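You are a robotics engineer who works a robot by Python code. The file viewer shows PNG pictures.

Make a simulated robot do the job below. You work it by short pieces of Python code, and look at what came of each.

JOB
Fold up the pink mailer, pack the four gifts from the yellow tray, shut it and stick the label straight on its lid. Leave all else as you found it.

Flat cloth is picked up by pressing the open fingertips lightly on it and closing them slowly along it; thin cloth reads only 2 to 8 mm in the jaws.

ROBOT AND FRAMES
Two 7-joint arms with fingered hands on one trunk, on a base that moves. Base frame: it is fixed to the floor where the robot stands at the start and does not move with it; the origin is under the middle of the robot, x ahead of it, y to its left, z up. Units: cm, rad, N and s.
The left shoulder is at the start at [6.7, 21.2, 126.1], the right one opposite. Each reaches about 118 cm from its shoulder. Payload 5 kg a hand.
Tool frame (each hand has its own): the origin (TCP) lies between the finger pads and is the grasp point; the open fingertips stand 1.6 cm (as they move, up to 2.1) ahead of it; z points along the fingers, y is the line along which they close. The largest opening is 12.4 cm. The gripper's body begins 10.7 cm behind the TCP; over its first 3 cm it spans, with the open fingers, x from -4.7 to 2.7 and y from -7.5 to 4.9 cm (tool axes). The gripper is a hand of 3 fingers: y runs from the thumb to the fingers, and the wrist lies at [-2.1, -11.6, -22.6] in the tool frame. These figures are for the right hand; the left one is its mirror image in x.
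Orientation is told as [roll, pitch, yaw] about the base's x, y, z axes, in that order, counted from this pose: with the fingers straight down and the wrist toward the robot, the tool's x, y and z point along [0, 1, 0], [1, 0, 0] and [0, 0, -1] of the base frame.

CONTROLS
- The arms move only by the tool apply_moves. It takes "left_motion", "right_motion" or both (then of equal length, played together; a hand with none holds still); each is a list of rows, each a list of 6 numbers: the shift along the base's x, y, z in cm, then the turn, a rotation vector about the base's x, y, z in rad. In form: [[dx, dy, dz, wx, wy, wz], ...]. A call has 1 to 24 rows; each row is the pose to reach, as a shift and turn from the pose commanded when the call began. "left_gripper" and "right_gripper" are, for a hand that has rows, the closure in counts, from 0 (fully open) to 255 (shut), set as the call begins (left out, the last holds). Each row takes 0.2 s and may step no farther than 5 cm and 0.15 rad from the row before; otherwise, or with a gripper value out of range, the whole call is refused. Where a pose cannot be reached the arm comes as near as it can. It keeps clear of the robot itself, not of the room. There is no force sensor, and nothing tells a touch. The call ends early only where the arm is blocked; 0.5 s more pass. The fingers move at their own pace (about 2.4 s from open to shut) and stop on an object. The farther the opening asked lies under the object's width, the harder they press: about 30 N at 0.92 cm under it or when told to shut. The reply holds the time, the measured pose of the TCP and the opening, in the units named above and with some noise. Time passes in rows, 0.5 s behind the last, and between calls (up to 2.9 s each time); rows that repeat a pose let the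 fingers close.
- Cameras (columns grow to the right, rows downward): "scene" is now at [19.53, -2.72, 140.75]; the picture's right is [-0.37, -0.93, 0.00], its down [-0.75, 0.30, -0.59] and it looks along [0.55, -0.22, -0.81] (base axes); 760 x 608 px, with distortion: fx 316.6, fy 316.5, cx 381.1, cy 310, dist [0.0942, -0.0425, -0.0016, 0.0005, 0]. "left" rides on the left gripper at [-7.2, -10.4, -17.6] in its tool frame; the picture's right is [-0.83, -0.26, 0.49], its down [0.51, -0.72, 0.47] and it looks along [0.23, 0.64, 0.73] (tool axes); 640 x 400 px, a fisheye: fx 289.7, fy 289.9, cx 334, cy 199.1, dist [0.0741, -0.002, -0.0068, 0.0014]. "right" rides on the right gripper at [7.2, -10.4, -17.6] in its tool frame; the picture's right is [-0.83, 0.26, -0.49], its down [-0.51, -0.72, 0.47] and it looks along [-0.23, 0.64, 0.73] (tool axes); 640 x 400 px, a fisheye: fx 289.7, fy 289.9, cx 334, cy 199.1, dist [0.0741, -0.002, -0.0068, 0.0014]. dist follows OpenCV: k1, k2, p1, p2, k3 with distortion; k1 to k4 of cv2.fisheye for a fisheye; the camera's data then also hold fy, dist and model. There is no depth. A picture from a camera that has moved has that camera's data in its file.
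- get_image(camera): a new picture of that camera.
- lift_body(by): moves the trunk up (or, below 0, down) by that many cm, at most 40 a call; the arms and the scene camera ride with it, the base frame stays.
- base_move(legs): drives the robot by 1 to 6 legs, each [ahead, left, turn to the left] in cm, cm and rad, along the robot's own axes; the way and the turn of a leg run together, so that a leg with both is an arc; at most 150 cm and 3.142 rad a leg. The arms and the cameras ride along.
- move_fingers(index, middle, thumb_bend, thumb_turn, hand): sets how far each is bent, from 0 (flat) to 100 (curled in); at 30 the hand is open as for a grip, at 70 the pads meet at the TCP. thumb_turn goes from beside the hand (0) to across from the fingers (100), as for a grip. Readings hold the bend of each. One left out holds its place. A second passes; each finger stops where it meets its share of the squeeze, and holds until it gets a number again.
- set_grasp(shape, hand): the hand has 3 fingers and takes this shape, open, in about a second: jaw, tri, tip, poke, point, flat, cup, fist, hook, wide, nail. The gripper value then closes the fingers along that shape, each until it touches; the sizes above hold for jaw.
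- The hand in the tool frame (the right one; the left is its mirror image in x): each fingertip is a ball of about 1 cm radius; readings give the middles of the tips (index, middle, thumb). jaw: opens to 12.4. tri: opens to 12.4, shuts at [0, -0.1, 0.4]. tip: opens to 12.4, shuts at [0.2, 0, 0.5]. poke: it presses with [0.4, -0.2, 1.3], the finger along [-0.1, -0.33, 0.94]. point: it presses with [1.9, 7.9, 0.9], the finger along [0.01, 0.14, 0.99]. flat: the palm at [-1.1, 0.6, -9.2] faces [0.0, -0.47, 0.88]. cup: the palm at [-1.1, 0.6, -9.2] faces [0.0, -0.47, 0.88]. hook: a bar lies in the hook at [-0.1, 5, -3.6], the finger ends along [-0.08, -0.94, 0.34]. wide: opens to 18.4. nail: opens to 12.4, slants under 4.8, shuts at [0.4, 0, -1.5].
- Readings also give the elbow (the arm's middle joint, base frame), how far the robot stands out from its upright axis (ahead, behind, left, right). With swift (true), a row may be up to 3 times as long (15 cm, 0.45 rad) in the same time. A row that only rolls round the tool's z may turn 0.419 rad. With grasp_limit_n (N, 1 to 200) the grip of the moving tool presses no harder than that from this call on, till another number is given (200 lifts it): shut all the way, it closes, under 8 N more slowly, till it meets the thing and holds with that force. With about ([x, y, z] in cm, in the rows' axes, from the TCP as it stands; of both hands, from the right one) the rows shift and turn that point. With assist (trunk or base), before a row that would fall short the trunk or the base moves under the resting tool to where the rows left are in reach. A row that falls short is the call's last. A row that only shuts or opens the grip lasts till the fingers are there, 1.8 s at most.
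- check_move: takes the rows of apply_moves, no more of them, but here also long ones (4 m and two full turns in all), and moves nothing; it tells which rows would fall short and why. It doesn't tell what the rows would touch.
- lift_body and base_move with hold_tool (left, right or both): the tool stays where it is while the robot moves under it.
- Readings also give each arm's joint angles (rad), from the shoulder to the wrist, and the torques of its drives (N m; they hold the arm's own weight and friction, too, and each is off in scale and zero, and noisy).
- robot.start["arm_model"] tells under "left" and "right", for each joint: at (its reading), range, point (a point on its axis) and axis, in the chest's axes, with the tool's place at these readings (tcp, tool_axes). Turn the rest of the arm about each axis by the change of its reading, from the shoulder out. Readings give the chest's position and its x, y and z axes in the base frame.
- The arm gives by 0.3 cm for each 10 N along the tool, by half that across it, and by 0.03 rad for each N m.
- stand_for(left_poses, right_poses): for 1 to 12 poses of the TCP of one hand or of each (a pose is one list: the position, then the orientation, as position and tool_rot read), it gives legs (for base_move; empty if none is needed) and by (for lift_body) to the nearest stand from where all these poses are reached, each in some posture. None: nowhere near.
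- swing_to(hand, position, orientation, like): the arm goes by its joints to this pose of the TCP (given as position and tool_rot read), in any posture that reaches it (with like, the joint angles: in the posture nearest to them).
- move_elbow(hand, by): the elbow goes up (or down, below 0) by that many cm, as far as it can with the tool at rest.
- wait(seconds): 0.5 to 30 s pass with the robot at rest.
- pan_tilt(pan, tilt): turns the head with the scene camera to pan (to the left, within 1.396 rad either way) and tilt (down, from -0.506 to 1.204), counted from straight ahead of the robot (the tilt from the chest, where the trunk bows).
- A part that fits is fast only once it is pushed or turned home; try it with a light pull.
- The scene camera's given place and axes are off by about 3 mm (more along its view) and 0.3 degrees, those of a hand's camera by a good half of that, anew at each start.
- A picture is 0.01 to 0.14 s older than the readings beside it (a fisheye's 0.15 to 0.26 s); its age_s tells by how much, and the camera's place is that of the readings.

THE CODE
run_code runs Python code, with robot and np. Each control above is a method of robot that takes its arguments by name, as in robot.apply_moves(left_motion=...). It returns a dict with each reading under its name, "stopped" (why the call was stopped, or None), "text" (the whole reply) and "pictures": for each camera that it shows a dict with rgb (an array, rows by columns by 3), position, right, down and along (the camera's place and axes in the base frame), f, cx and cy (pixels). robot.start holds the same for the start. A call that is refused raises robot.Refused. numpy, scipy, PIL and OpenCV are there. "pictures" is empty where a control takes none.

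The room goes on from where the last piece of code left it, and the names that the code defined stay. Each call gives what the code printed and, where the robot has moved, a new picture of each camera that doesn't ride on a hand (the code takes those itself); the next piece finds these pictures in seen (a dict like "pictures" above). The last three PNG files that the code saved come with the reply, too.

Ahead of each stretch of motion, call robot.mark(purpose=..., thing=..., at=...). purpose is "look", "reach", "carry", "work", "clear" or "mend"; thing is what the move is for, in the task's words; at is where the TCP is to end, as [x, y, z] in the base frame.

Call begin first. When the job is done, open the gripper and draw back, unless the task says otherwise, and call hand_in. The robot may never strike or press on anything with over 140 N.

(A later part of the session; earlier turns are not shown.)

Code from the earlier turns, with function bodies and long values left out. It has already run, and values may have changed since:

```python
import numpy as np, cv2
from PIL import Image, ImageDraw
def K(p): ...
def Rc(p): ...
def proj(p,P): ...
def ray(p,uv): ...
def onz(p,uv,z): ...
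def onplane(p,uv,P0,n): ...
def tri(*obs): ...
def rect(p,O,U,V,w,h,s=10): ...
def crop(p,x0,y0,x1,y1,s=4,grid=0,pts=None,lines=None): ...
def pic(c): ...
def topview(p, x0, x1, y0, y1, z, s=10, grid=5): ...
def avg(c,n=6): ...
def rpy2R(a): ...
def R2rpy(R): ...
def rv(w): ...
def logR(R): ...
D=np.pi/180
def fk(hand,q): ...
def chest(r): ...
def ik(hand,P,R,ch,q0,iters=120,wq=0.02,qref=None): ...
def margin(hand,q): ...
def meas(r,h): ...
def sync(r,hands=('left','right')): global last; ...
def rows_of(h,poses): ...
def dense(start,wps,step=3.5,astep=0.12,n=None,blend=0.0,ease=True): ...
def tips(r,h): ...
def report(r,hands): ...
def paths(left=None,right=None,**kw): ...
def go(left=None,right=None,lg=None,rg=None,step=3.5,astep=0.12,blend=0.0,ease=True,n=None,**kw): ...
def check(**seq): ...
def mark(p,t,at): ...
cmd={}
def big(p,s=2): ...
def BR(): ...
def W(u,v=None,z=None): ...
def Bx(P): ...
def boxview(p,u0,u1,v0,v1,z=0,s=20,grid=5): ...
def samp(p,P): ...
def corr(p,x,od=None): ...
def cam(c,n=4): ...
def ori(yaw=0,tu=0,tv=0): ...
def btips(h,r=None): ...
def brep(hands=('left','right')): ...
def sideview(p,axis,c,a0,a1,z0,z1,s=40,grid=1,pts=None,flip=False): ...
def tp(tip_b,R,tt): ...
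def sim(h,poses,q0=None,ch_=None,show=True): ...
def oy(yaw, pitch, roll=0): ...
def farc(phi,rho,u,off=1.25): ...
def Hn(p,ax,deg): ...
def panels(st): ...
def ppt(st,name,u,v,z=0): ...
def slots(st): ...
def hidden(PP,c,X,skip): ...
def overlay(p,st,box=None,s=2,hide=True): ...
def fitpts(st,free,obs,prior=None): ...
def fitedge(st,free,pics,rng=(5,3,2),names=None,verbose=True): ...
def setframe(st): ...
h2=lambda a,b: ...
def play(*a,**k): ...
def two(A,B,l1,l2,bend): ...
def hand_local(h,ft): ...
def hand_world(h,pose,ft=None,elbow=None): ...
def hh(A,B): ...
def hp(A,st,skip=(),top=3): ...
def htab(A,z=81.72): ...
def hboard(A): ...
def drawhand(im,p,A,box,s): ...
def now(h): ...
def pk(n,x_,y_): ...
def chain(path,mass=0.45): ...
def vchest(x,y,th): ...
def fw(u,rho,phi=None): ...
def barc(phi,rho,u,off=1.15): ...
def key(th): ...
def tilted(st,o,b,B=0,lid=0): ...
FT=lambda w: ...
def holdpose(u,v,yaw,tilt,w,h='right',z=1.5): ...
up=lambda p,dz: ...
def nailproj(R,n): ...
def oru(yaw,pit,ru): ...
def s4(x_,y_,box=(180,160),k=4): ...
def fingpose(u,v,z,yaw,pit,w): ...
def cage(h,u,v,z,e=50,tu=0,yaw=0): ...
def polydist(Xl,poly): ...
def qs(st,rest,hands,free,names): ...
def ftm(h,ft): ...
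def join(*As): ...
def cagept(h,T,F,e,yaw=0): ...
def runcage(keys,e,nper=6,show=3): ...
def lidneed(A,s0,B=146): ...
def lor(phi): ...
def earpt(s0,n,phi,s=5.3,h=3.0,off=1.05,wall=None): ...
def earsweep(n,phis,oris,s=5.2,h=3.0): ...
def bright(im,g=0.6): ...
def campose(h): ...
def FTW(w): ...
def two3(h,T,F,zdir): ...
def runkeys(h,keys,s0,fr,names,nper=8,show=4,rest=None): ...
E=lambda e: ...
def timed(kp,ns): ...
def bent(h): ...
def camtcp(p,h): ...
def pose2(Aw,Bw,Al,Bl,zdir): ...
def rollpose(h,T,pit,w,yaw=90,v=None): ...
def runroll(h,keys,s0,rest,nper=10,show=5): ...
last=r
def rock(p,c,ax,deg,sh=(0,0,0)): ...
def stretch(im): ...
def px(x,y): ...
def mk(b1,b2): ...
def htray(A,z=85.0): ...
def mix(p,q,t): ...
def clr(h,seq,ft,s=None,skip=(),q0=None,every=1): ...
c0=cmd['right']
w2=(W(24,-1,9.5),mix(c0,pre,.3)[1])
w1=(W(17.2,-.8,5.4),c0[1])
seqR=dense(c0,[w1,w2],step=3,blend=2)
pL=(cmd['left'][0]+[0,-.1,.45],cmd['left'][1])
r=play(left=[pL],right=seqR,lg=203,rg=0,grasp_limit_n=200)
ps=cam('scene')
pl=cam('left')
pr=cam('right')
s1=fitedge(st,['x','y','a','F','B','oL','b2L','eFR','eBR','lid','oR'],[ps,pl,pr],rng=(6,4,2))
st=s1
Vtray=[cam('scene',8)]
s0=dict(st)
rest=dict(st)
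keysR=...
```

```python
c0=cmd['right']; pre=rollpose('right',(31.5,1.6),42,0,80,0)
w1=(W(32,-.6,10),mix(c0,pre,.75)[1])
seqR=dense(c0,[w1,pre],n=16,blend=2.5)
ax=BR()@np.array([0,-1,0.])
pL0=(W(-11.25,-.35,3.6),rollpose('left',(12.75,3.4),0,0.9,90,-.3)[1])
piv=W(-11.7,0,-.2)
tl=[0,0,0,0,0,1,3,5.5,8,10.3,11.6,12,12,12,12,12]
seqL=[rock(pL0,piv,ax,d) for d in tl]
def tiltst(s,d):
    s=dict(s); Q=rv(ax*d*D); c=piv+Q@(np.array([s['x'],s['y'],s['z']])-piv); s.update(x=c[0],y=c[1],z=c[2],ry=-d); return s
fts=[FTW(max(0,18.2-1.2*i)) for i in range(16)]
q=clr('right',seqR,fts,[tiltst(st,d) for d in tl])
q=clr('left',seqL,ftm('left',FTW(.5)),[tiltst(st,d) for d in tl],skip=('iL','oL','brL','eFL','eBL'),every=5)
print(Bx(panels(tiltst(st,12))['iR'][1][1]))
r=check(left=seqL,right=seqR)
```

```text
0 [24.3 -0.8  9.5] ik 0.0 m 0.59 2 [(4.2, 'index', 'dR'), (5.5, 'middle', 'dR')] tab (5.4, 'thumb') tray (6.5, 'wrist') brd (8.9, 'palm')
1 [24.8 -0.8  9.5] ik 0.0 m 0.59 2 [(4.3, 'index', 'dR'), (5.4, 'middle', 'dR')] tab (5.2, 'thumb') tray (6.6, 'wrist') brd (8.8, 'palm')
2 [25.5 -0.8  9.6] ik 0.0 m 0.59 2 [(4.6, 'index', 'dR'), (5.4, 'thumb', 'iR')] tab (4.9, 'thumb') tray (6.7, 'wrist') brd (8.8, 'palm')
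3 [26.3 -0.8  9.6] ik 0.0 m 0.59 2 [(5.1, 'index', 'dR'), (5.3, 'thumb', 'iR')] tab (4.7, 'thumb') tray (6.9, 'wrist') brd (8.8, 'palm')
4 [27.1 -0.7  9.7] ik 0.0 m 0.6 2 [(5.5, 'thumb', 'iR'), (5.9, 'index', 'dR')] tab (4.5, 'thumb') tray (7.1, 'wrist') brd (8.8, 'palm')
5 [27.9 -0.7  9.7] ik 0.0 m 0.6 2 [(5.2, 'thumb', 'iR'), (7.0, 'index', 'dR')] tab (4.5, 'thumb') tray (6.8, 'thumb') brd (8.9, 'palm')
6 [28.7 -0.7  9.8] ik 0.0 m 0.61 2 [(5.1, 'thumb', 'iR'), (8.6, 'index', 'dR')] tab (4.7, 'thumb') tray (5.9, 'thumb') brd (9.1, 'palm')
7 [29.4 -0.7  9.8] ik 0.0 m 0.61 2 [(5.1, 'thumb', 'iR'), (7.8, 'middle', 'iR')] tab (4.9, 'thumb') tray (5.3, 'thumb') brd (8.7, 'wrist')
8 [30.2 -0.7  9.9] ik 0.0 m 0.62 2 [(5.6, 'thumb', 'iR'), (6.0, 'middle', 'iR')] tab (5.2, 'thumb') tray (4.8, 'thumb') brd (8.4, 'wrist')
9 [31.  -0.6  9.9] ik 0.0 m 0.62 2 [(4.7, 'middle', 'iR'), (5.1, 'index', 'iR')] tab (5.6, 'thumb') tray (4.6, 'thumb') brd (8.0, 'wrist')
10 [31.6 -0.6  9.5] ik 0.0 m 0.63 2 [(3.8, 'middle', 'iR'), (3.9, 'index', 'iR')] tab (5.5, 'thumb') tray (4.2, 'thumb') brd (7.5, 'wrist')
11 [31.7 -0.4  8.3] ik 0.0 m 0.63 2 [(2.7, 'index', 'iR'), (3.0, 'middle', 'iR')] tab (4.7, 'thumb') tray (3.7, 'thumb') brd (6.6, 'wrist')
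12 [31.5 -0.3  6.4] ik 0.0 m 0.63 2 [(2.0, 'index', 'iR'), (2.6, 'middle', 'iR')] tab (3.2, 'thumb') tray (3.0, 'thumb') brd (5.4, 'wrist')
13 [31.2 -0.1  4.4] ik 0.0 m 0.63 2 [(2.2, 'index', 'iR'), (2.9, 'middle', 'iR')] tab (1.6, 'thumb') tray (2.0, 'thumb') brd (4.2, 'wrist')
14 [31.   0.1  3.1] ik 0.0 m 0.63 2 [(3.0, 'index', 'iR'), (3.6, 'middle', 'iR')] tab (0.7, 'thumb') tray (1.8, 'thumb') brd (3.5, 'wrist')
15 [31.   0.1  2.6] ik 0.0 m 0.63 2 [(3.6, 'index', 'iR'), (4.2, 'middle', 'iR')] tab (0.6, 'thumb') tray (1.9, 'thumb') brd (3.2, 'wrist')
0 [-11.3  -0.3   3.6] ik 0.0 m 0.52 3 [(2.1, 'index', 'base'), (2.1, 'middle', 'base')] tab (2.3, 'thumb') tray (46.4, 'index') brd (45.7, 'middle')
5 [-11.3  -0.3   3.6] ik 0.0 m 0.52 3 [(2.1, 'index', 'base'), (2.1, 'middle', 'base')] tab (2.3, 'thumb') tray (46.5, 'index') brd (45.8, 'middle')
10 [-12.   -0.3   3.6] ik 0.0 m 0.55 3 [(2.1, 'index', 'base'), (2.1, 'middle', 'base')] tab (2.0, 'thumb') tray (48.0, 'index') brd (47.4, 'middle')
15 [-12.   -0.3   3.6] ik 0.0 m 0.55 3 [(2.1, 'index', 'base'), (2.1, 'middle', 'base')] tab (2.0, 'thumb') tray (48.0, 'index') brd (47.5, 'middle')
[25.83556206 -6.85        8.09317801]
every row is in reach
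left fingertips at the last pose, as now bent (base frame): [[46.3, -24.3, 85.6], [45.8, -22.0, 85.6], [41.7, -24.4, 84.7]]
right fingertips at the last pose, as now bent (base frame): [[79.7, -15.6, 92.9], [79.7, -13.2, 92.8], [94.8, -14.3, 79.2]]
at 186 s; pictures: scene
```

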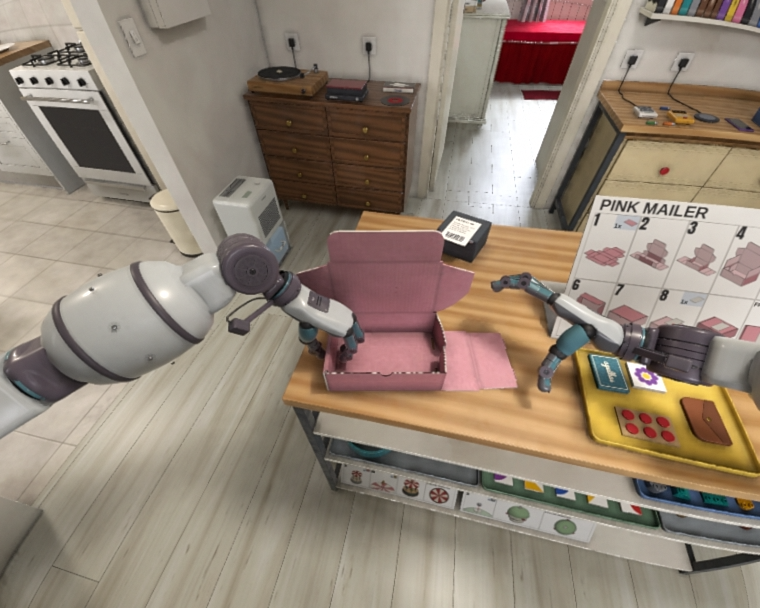

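```python
pre=rollpose('right',(30.5,2.9),42,0.3,80,0)
w1=(W(32,-.6,10),mix(c0,pre,.75)[1])
seqR=dense(c0,[w1,pre],n=15,blend=2.5)
mark('reach','right side panel of the pink mailer',pre[0])
r=play(left=seqL[1:],right=seqR,lg=255,rg=250,grasp_limit_n=20); brep()
ps=cam('scene'); pl=cam('left'); pr=cam('right')
crop(ps,270,200,620,420,4).save('a.png'); big(pl,2).save('b.png'); big(pr,2).save('c.png')
s1=fitedge(tiltst(st,11),['x','y','z','a','ry','rx','F','B','eFR','eBR','oR','b1R'],[ps,pl,pr],rng=(8,5,3,2))
print([Bx(x).round(1) for x in panels(s1)['iR'][1][1:3]])
```

```text
left P [ 43.79 -24.04  85.64] rpy [  0.2 -11.9  11.8] err [-0.15 -0.29  0.11] [0.2 0.2 0. ] w 0.72 elb [  5. -63. 102.] marg 0.54
right P [ 85.08 -14.7   86.3 ] rpy [   0.2  -40.8 -178.2] err [0.22 0.01 0.35] [-0.1 -1.2  0.1] w 8.47 elb [127. -43. 121.] marg 0.61
left TCP [-12.26  -0.61   3.72] cmd [-12.05  -0.35   3.61] tips [[-10.98, -1.5, 3.41], [-10.87, 1.02, 3.58], [-13.36, -0.63, 3.2]] tool [[-0.9, 1.19, 0.56], [1.62, 1.33, 0.43], [-0.03, -1.18, 0.28]] bend [69.0, 68.0, 68.0, 100.0]
right TCP [30.07  0.08  4.38] cmd [29.85  0.11  4.03] tips [[24.7, 0.16, 8.15], [26.59, 2.29, 7.02], [33.08, -0.65, 1.23]] tool [[0.85, 6.48, 0.61], [-1.57, 4.61, 0.48], [0.19, -4.4, 0.36]] bend [33.0, 46.0, 47.0, 99.0]
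x=54.93(0.03) y=-21.21(0.02) z=82.07(0.03) a=11.09(0.08) ry=-1.03(0.12) rx=0.49(0.20) F=89.44(0.29) B=89.77(0.17) eFR=-98.62(16.95) eBR=81.52(1.47) oR=71.09(1.39) b1R=103.72(1.37) | n 898 med 0.42
[array([ 5.3, -7.1,  7.7]), array([5.5, 6.6, 7.8])]
at 190 s; pictures: scene, a.png, b.png, c.png
```

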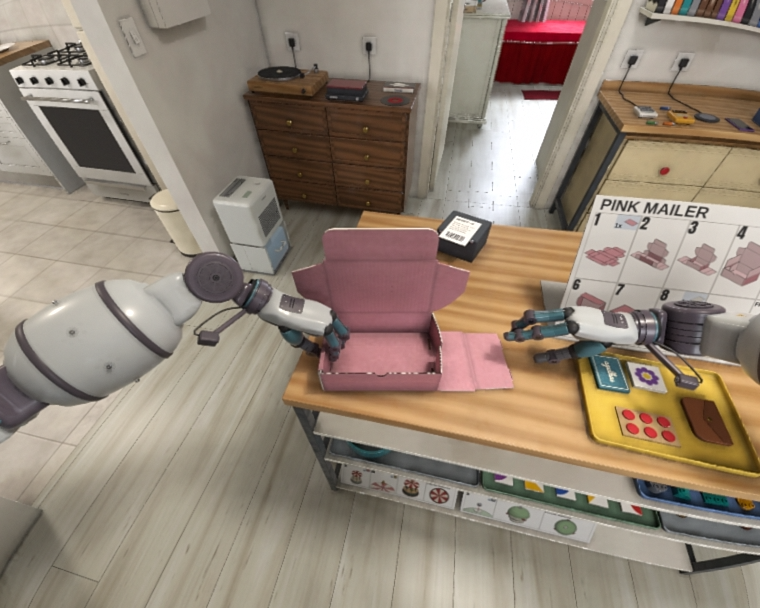

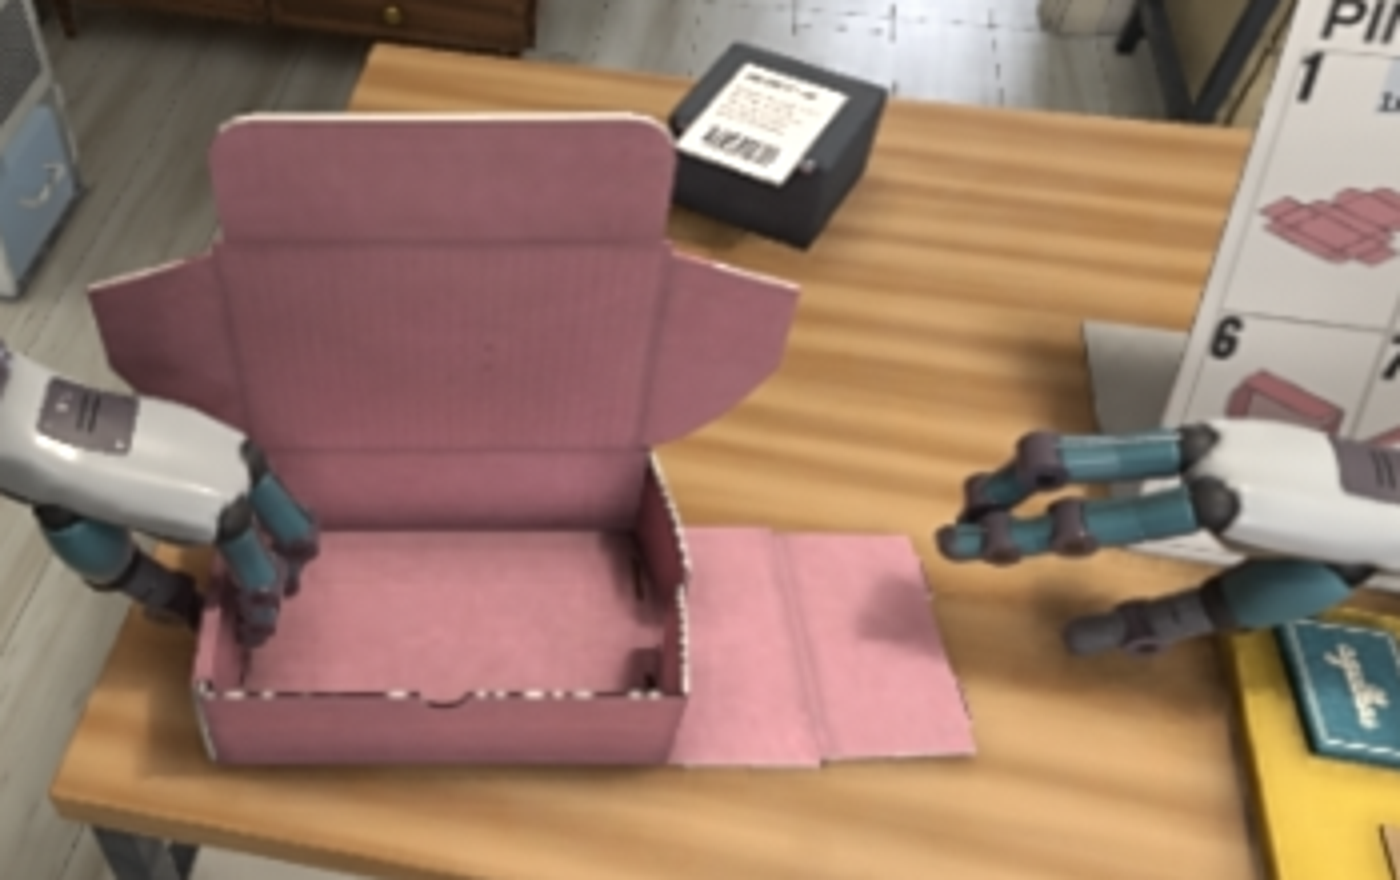

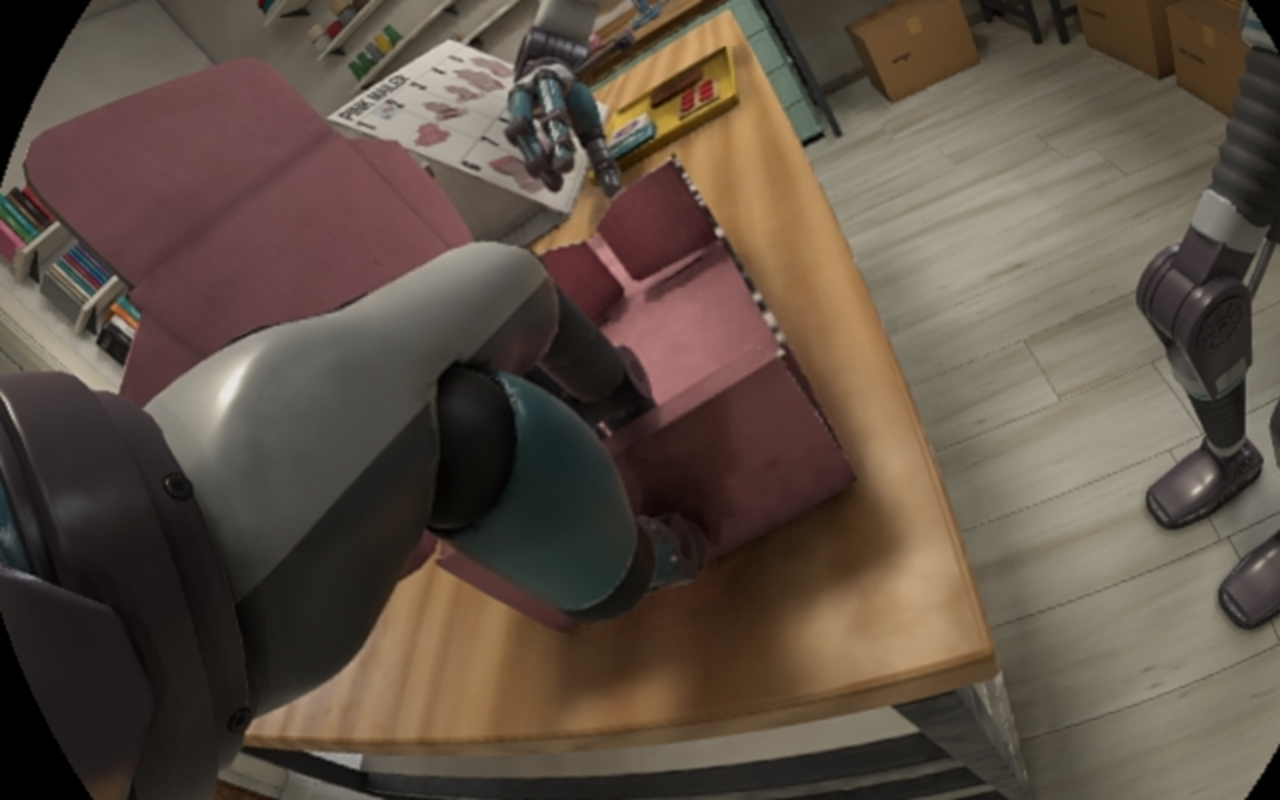

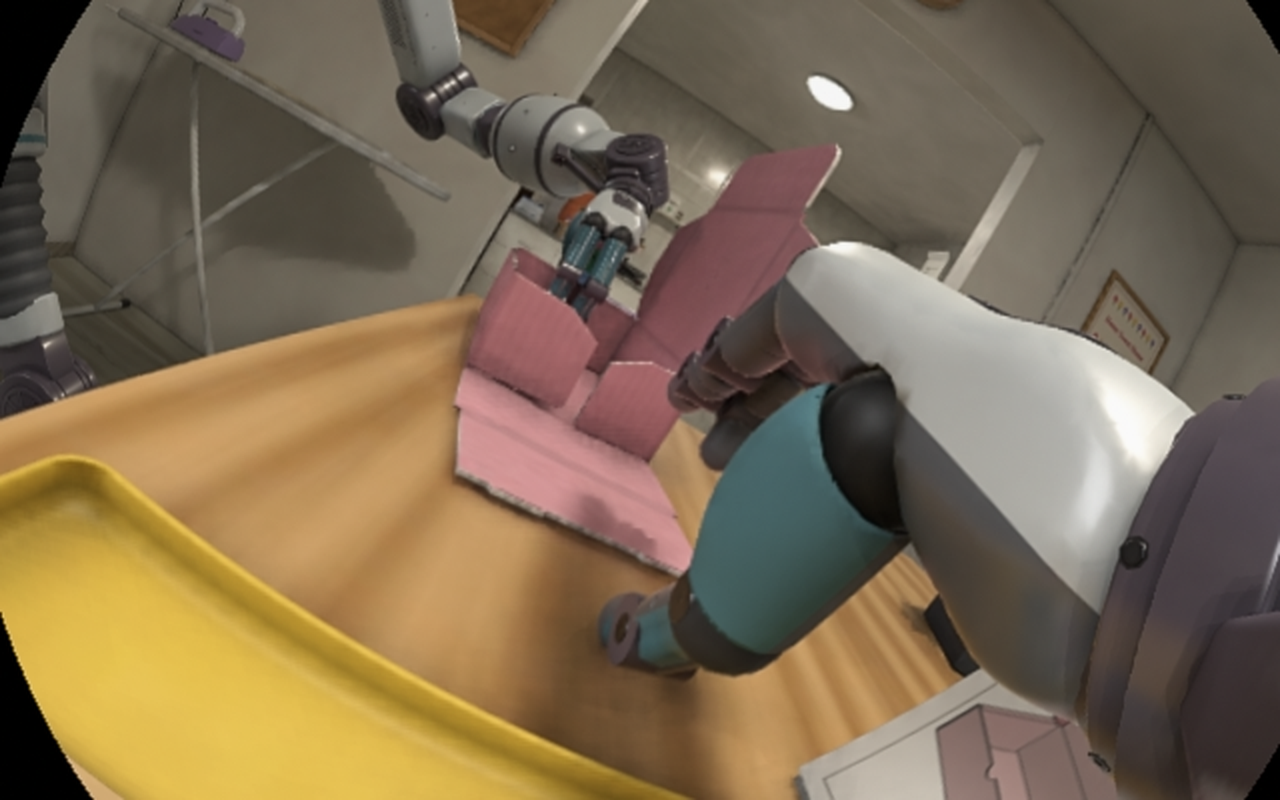

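```python
s0=dict(st); s0['x']-=.8; s0['y']-=.25
s1=fitedge(s0,['x','y','a','F','B','eFR','eBR','oR','b1R','ry','z'],[ps,pl,pr],rng=(5,3,2))
print([Bx(x).round(1) for x in panels(s1)['iR'][1][1:3]])
print(bent('right'))
a=np.asarray(crop(Vtray[0],560,330,760,490,5)); b=np.asarray(crop(ps,560,330,760,490,5))
Image.fromarray(np.stack([a[...,1],b[...,1],b[...,1]],-1)).save('a.png')
overlay(pr,s1,(180,60,440,320),4).save('b.png')
print(last['right_joint torques'])
```

```text
x=54.85(0.02) y=-21.23(0.02) a=11.33(0.06) F=88.90(0.27) B=90.26(0.07) eFR=85.46(0.79) eBR=81.63(0.78) oR=0.73(0.38) b1R=-0.76(0.77) ry=-0.07(0.07) z=82.14(0.02) | n 1264 med 0.39
[array([25.8, -7.2,  0.3]), array([25.9,  6.5,  0.3])]
[[24.6, 0.2, 8.1], [28.9, 1.8, 4.6], [31.9, -0.3, 1.9]]
[28.17, 4.34, 9.91, 0.76, -0.09, -0.02, -0.28]
at 192 s; pictures: scene, a.png, b.png
```

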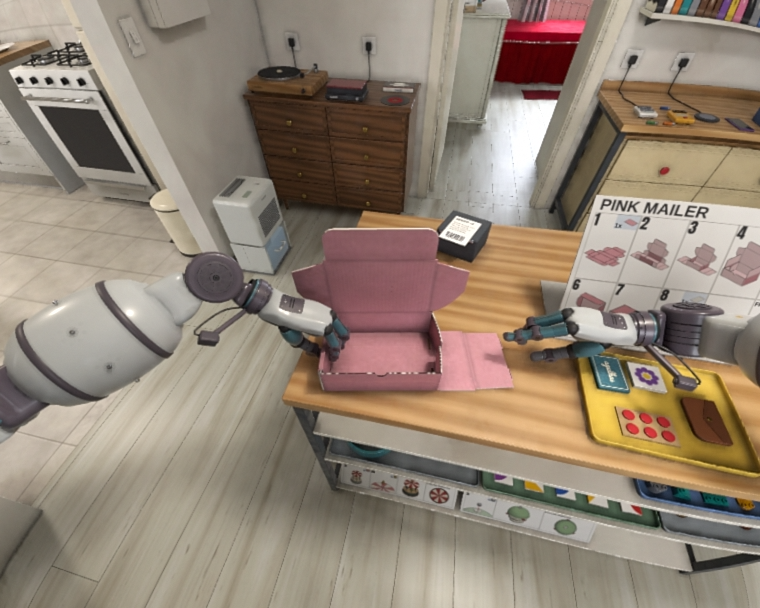

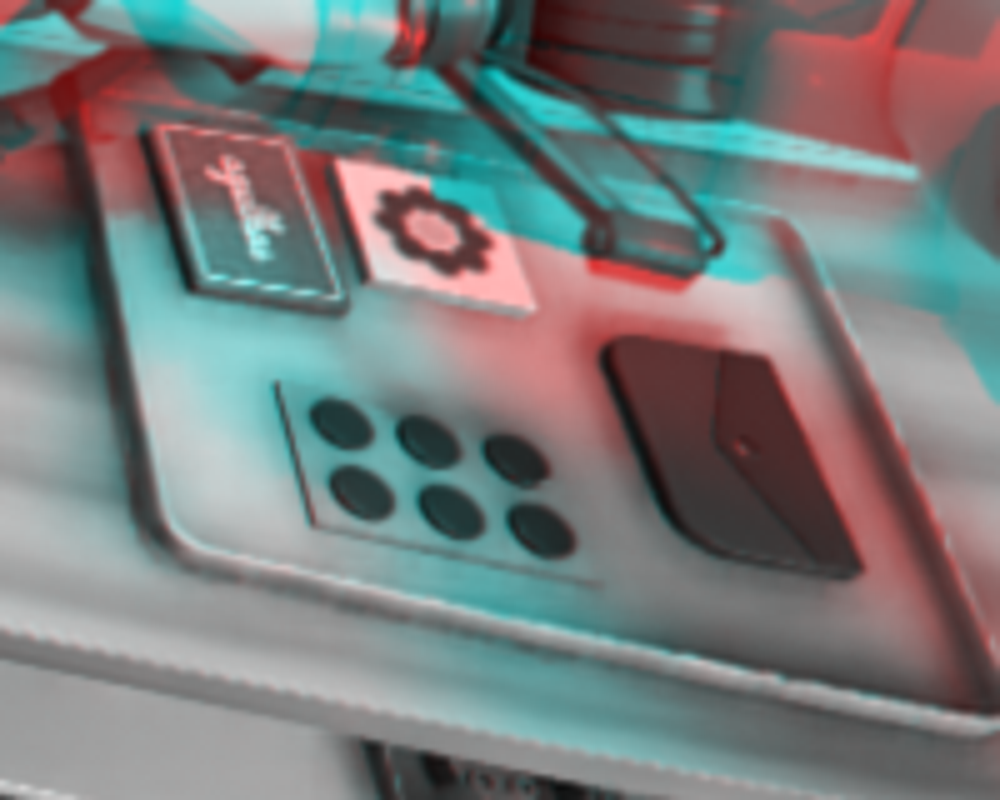

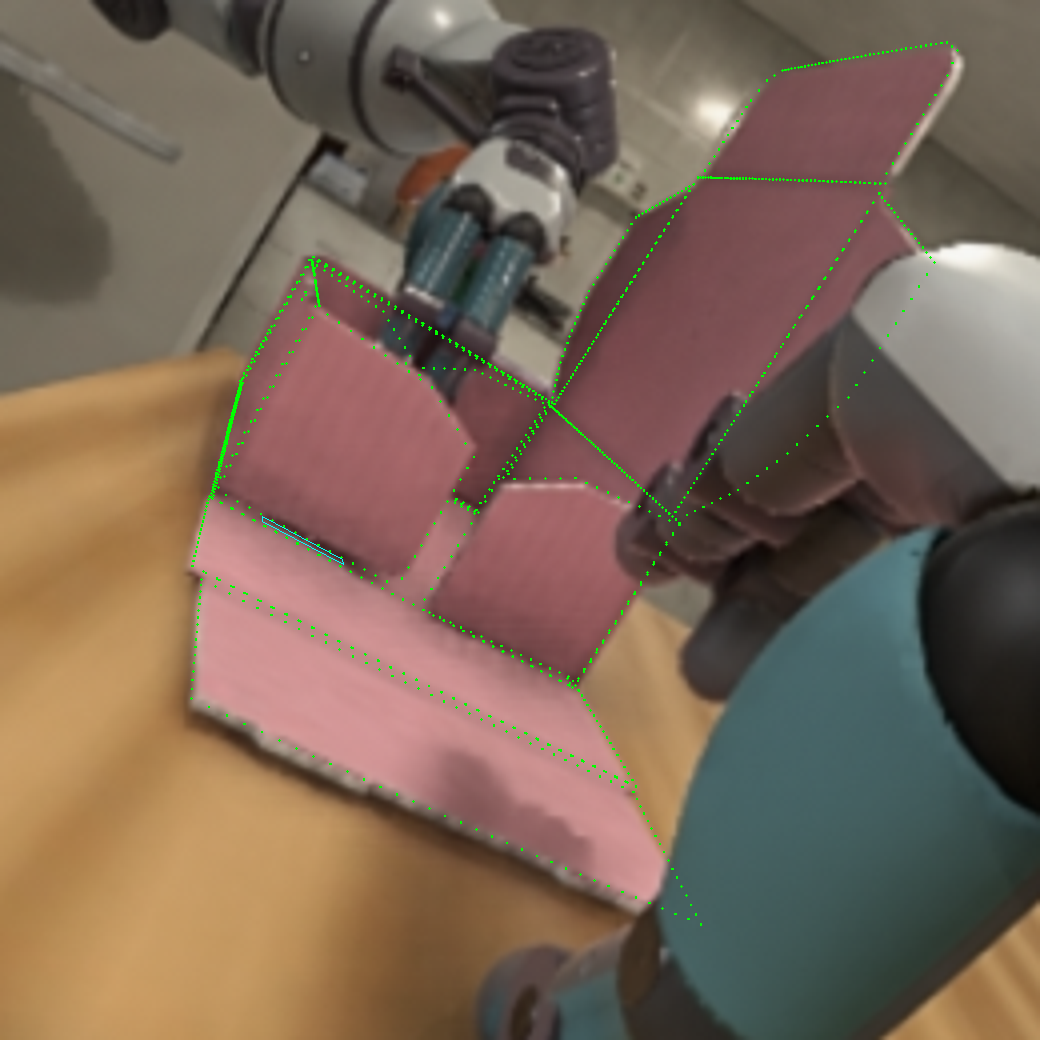

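```python
st=s1; st.update(z=81.95,ry=0,oR=0.5,b1R=0); setframe(st)
ax=BR()@np.array([0,-1,0.]); piv=W(-11.7,0,-.2)
pL0=(cmd['left'][0]-[0,0,.65],cmd['left'][1])
seqL=[(cmd['left'][0]-[0,0,.35],pL0[1]),pL0,pL0,pL0]
for d in (2,5,8,11,13,14):
    p=rock(pL0,piv,ax,d); seqL.append((p[0],rock(pL0,piv,ax,d*.6)[1]))
pre=rollpose('right',(31.5,4.0),42,0.3,80,0)
seqR=dense(cmd['right'],[pre],n=3)
mark('mend','right side panel of the pink mailer',pre[0])
r=play(left=seqL,right=seqR,rg=255); brep()
ps=cam('scene'); pl=cam('left'); pr=cam('right')
crop(ps,270,200,620,420,4).save('a.png'); big(pl,2).save('b.png'); big(pr,2).save('c.png')
```

```text
left P [ 43.2  -24.1   85.46] rpy [ -0.  -20.7  11.5] err [ 0.02 -0.2   0.55] [ 0.1 -0.3 -0.3] w 0.8 elb [  5. -66. 101.] marg 0.59
right P [ 84.98 -15.14  87.05] rpy [   0.1  -42.  -178.5] err [-0.09 -0.08 -0.  ] [-0.  -0.   0.2] w 3.73 elb [128. -44. 121.] marg 0.62
left TCP [-11.98  -0.52   3.54] cmd [-11.96  -0.32   2.99] tips [[-10.72, -1.44, 3.6], [-10.67, 1.04, 3.61], [-13.01, -0.63, 2.85]] tool [[-0.92, 1.2, 0.39], [1.56, 1.26, 0.4], [-0.1, -1.2, 0.28]] bend [69.0, 70.0, 68.0, 100.0]
right TCP [30.74  0.05  5.13] cmd [30.85  0.11  5.13] tips [[25.45, 0.11, 9.01], [30.28, 1.72, 5.15], [31.78, -0.12, 3.78]] tool [[0.85, 6.48, 0.61], [-1.57, 0.57, 0.48], [-0.01, -1.68, 0.3]] bend [33.0, 71.0, 66.0, 100.0]
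at 195 s; pictures: scene, a.png, b.png, c.png
```

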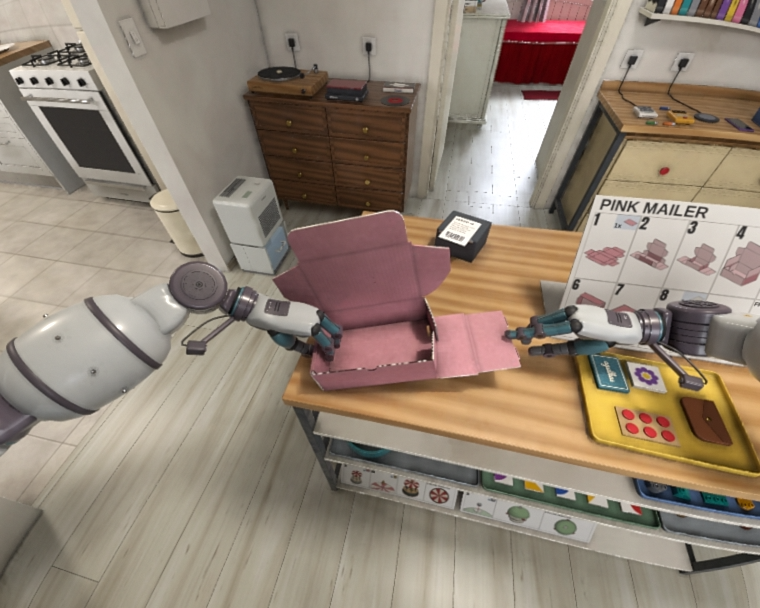

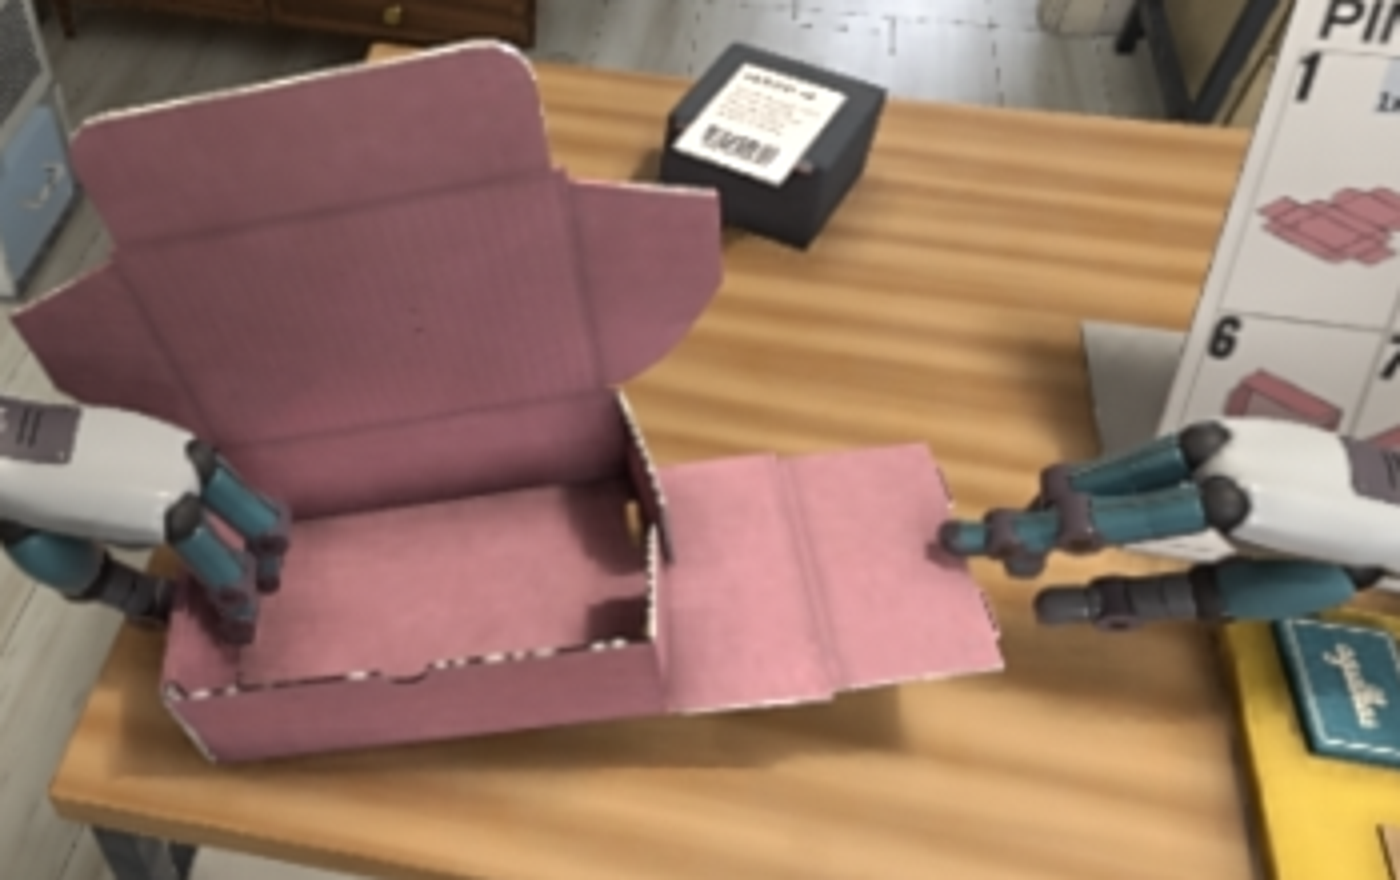

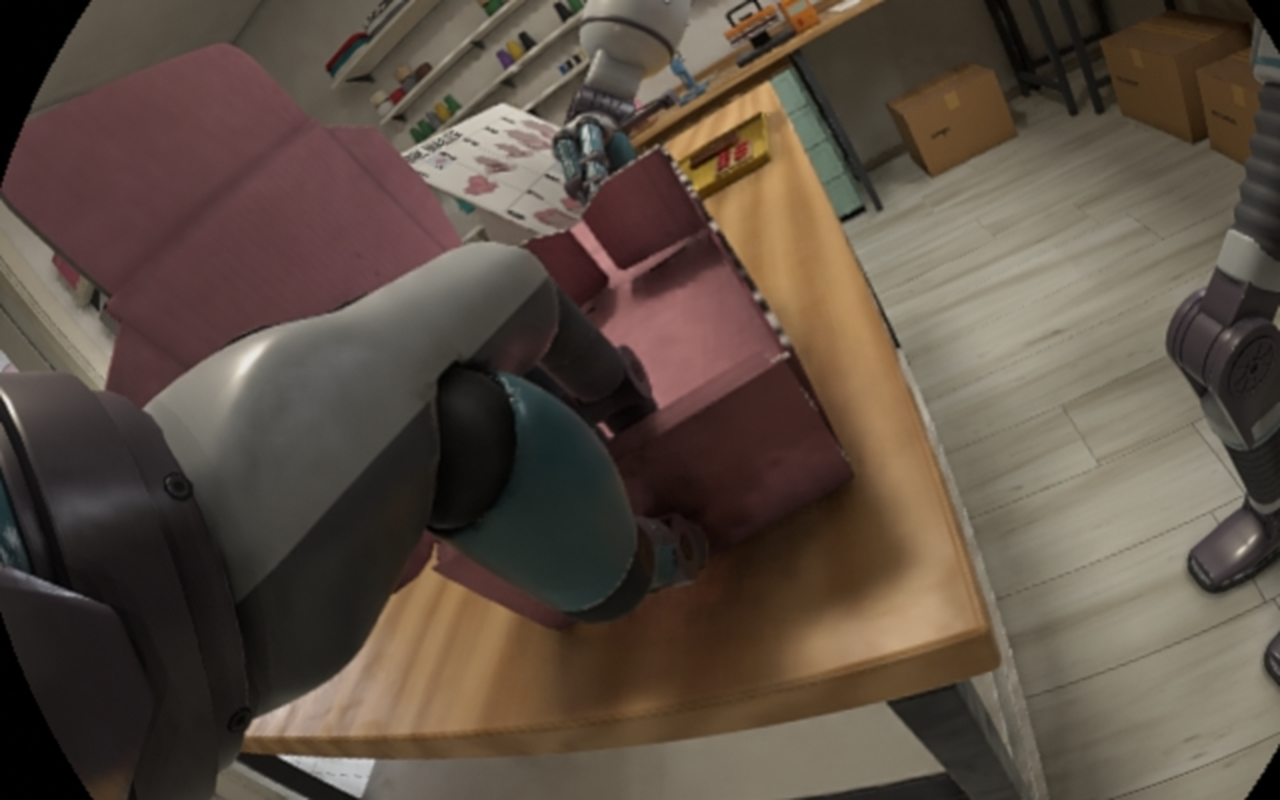

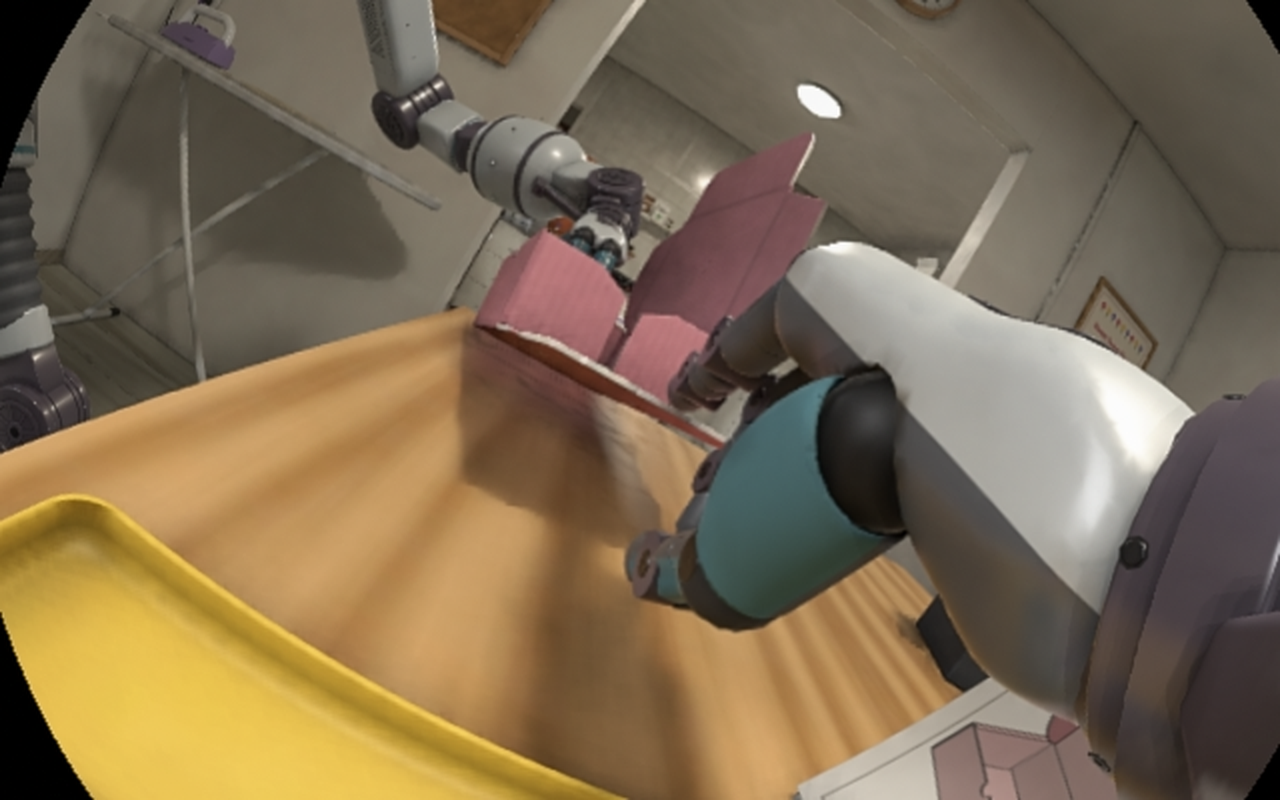

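```python
s1=fitedge(tiltst(st,11),['x','y','z','a','ry','rx','F','B','oR','b1R'],[ps,pl,pr],rng=(6,4,2))
print([Bx(x).round(1) for x in panels(s1)['iR'][1][1:3]], Bx(panels(s1)['base'][1][0]),Bx(panels(s1)['base'][1][3]))
print(hp(now('right'),s1))
overlay(ps,s1,(260,190,620,420),4).save('a.png'); overlay(pr,s1,(200,40,460,300),4).save('b.png')
```

```text
x=54.53(0.02) y=-21.24(0.02) z=84.43(0.02) a=11.72(0.07) ry=-12.20(0.08) rx=0.04(0.14) F=87.40(0.33) B=90.39(0.13) oR=1.22(0.34) b1R=-4.16(0.59) | n 1076 med 0.33
[array([25.9, -6.6,  7.9]), array([25.8,  7.1,  7.9])] [-11.59449271  -7.44959692   0.05072768] [-11.69608593   7.41005271   0.06030178]
[(0.1, 'index', 'iR'), (3.7, 'middle', 'iR'), (5.9, 'index', 'brR')]
at 195 s; pictures: a.png, b.png
```

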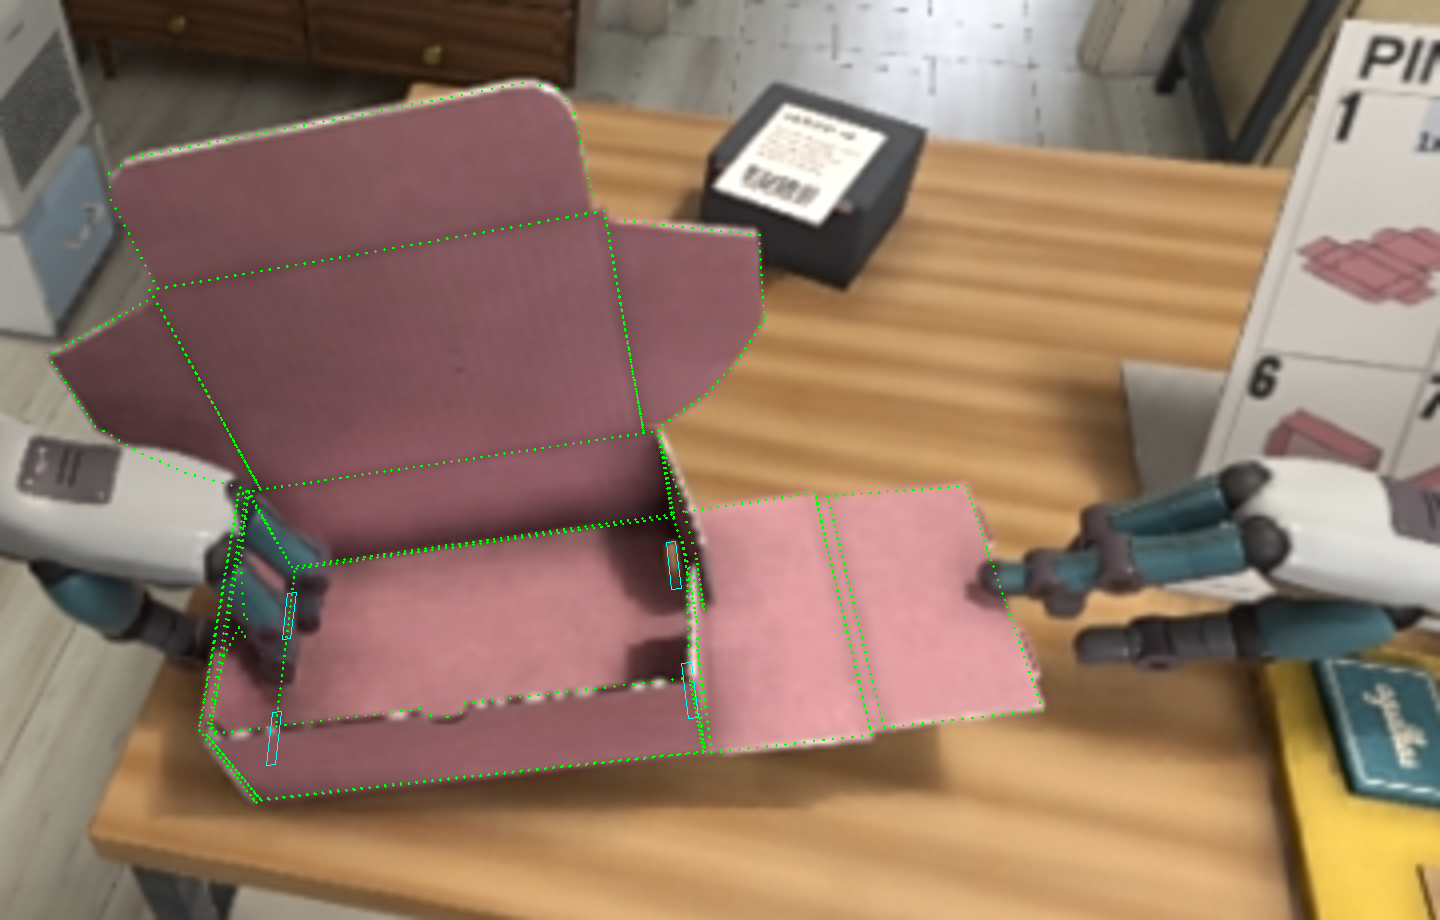

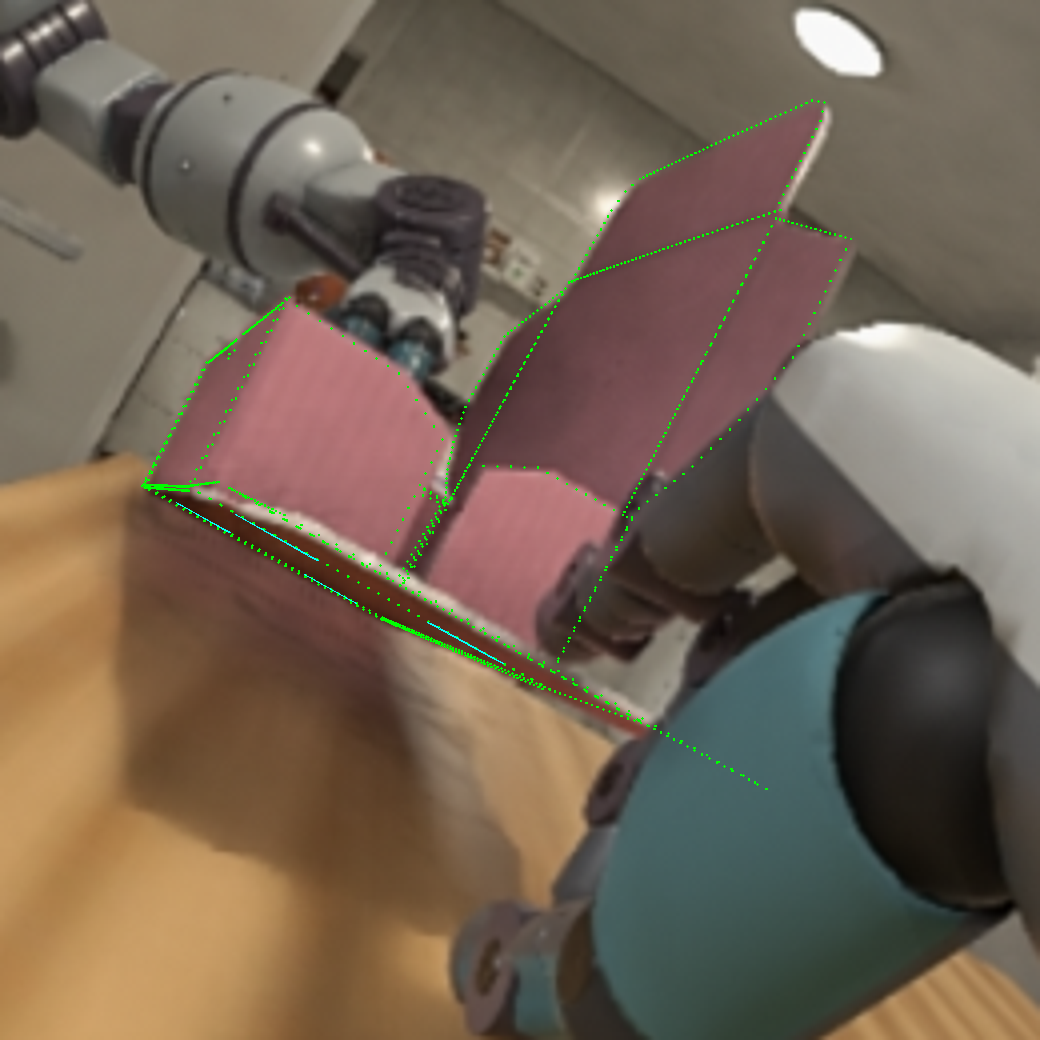

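```python
mark('mend','right side panel of the pink mailer',cmd['right'][0])
r=robot.move_fingers(index=67,middle=67,hand='right'); last=r; brep()
ps=cam('scene'); pl=cam('left'); pr=cam('right')
print(bent('right'))
s1=fitedge(s1,['x','y','z','a','ry','rx','F','B','oR','b1R'],[ps,pl,pr],rng=(6,4,2))
print([Bx(x).round(1) for x in panels(s1)['iR'][1][1:3]])
big(pr,2).save('c.png')
```

```text
left TCP [-12.01  -0.52   3.54] cmd [-11.96  -0.32   2.99] tips [[-10.75, -1.43, 3.6], [-10.7, 1.05, 3.61], [-13.04, -0.62, 2.85]] tool [[-0.92, 1.2, 0.39], [1.56, 1.26, 0.4], [-0.1, -1.2, 0.28]] bend [70.0, 70.0, 68.0, 100.0]
right TCP [30.72  0.05  5.13] cmd [30.85  0.11  5.13] tips [[27.73, -0.34, 6.4], [29.55, 1.86, 5.7], [31.49, -0.13, 4.02]] tool [[0.9, 2.99, 0.99], [-1.58, 1.47, 0.55], [0.05, -1.33, 0.3]] bend [51.0, 67.0, 68.0, 100.0]
[[27.8, -0.3, 6.5], [29.8, 1.8, 5.8], [31.6, -0.1, 4.2]]
x=54.48(0.02) y=-21.19(0.02) z=84.40(0.02) a=12.20(0.08) ry=-12.31(0.09) rx=0.21(0.15) F=87.57(0.33) B=89.83(0.14) oR=-2.19(0.32) b1R=-0.11(0.54) | n 1140 med 0.4
[array([26. , -6.3,  7.6]), array([25.8,  7.3,  7.6])]
at 197 s; pictures: scene, c.png
```

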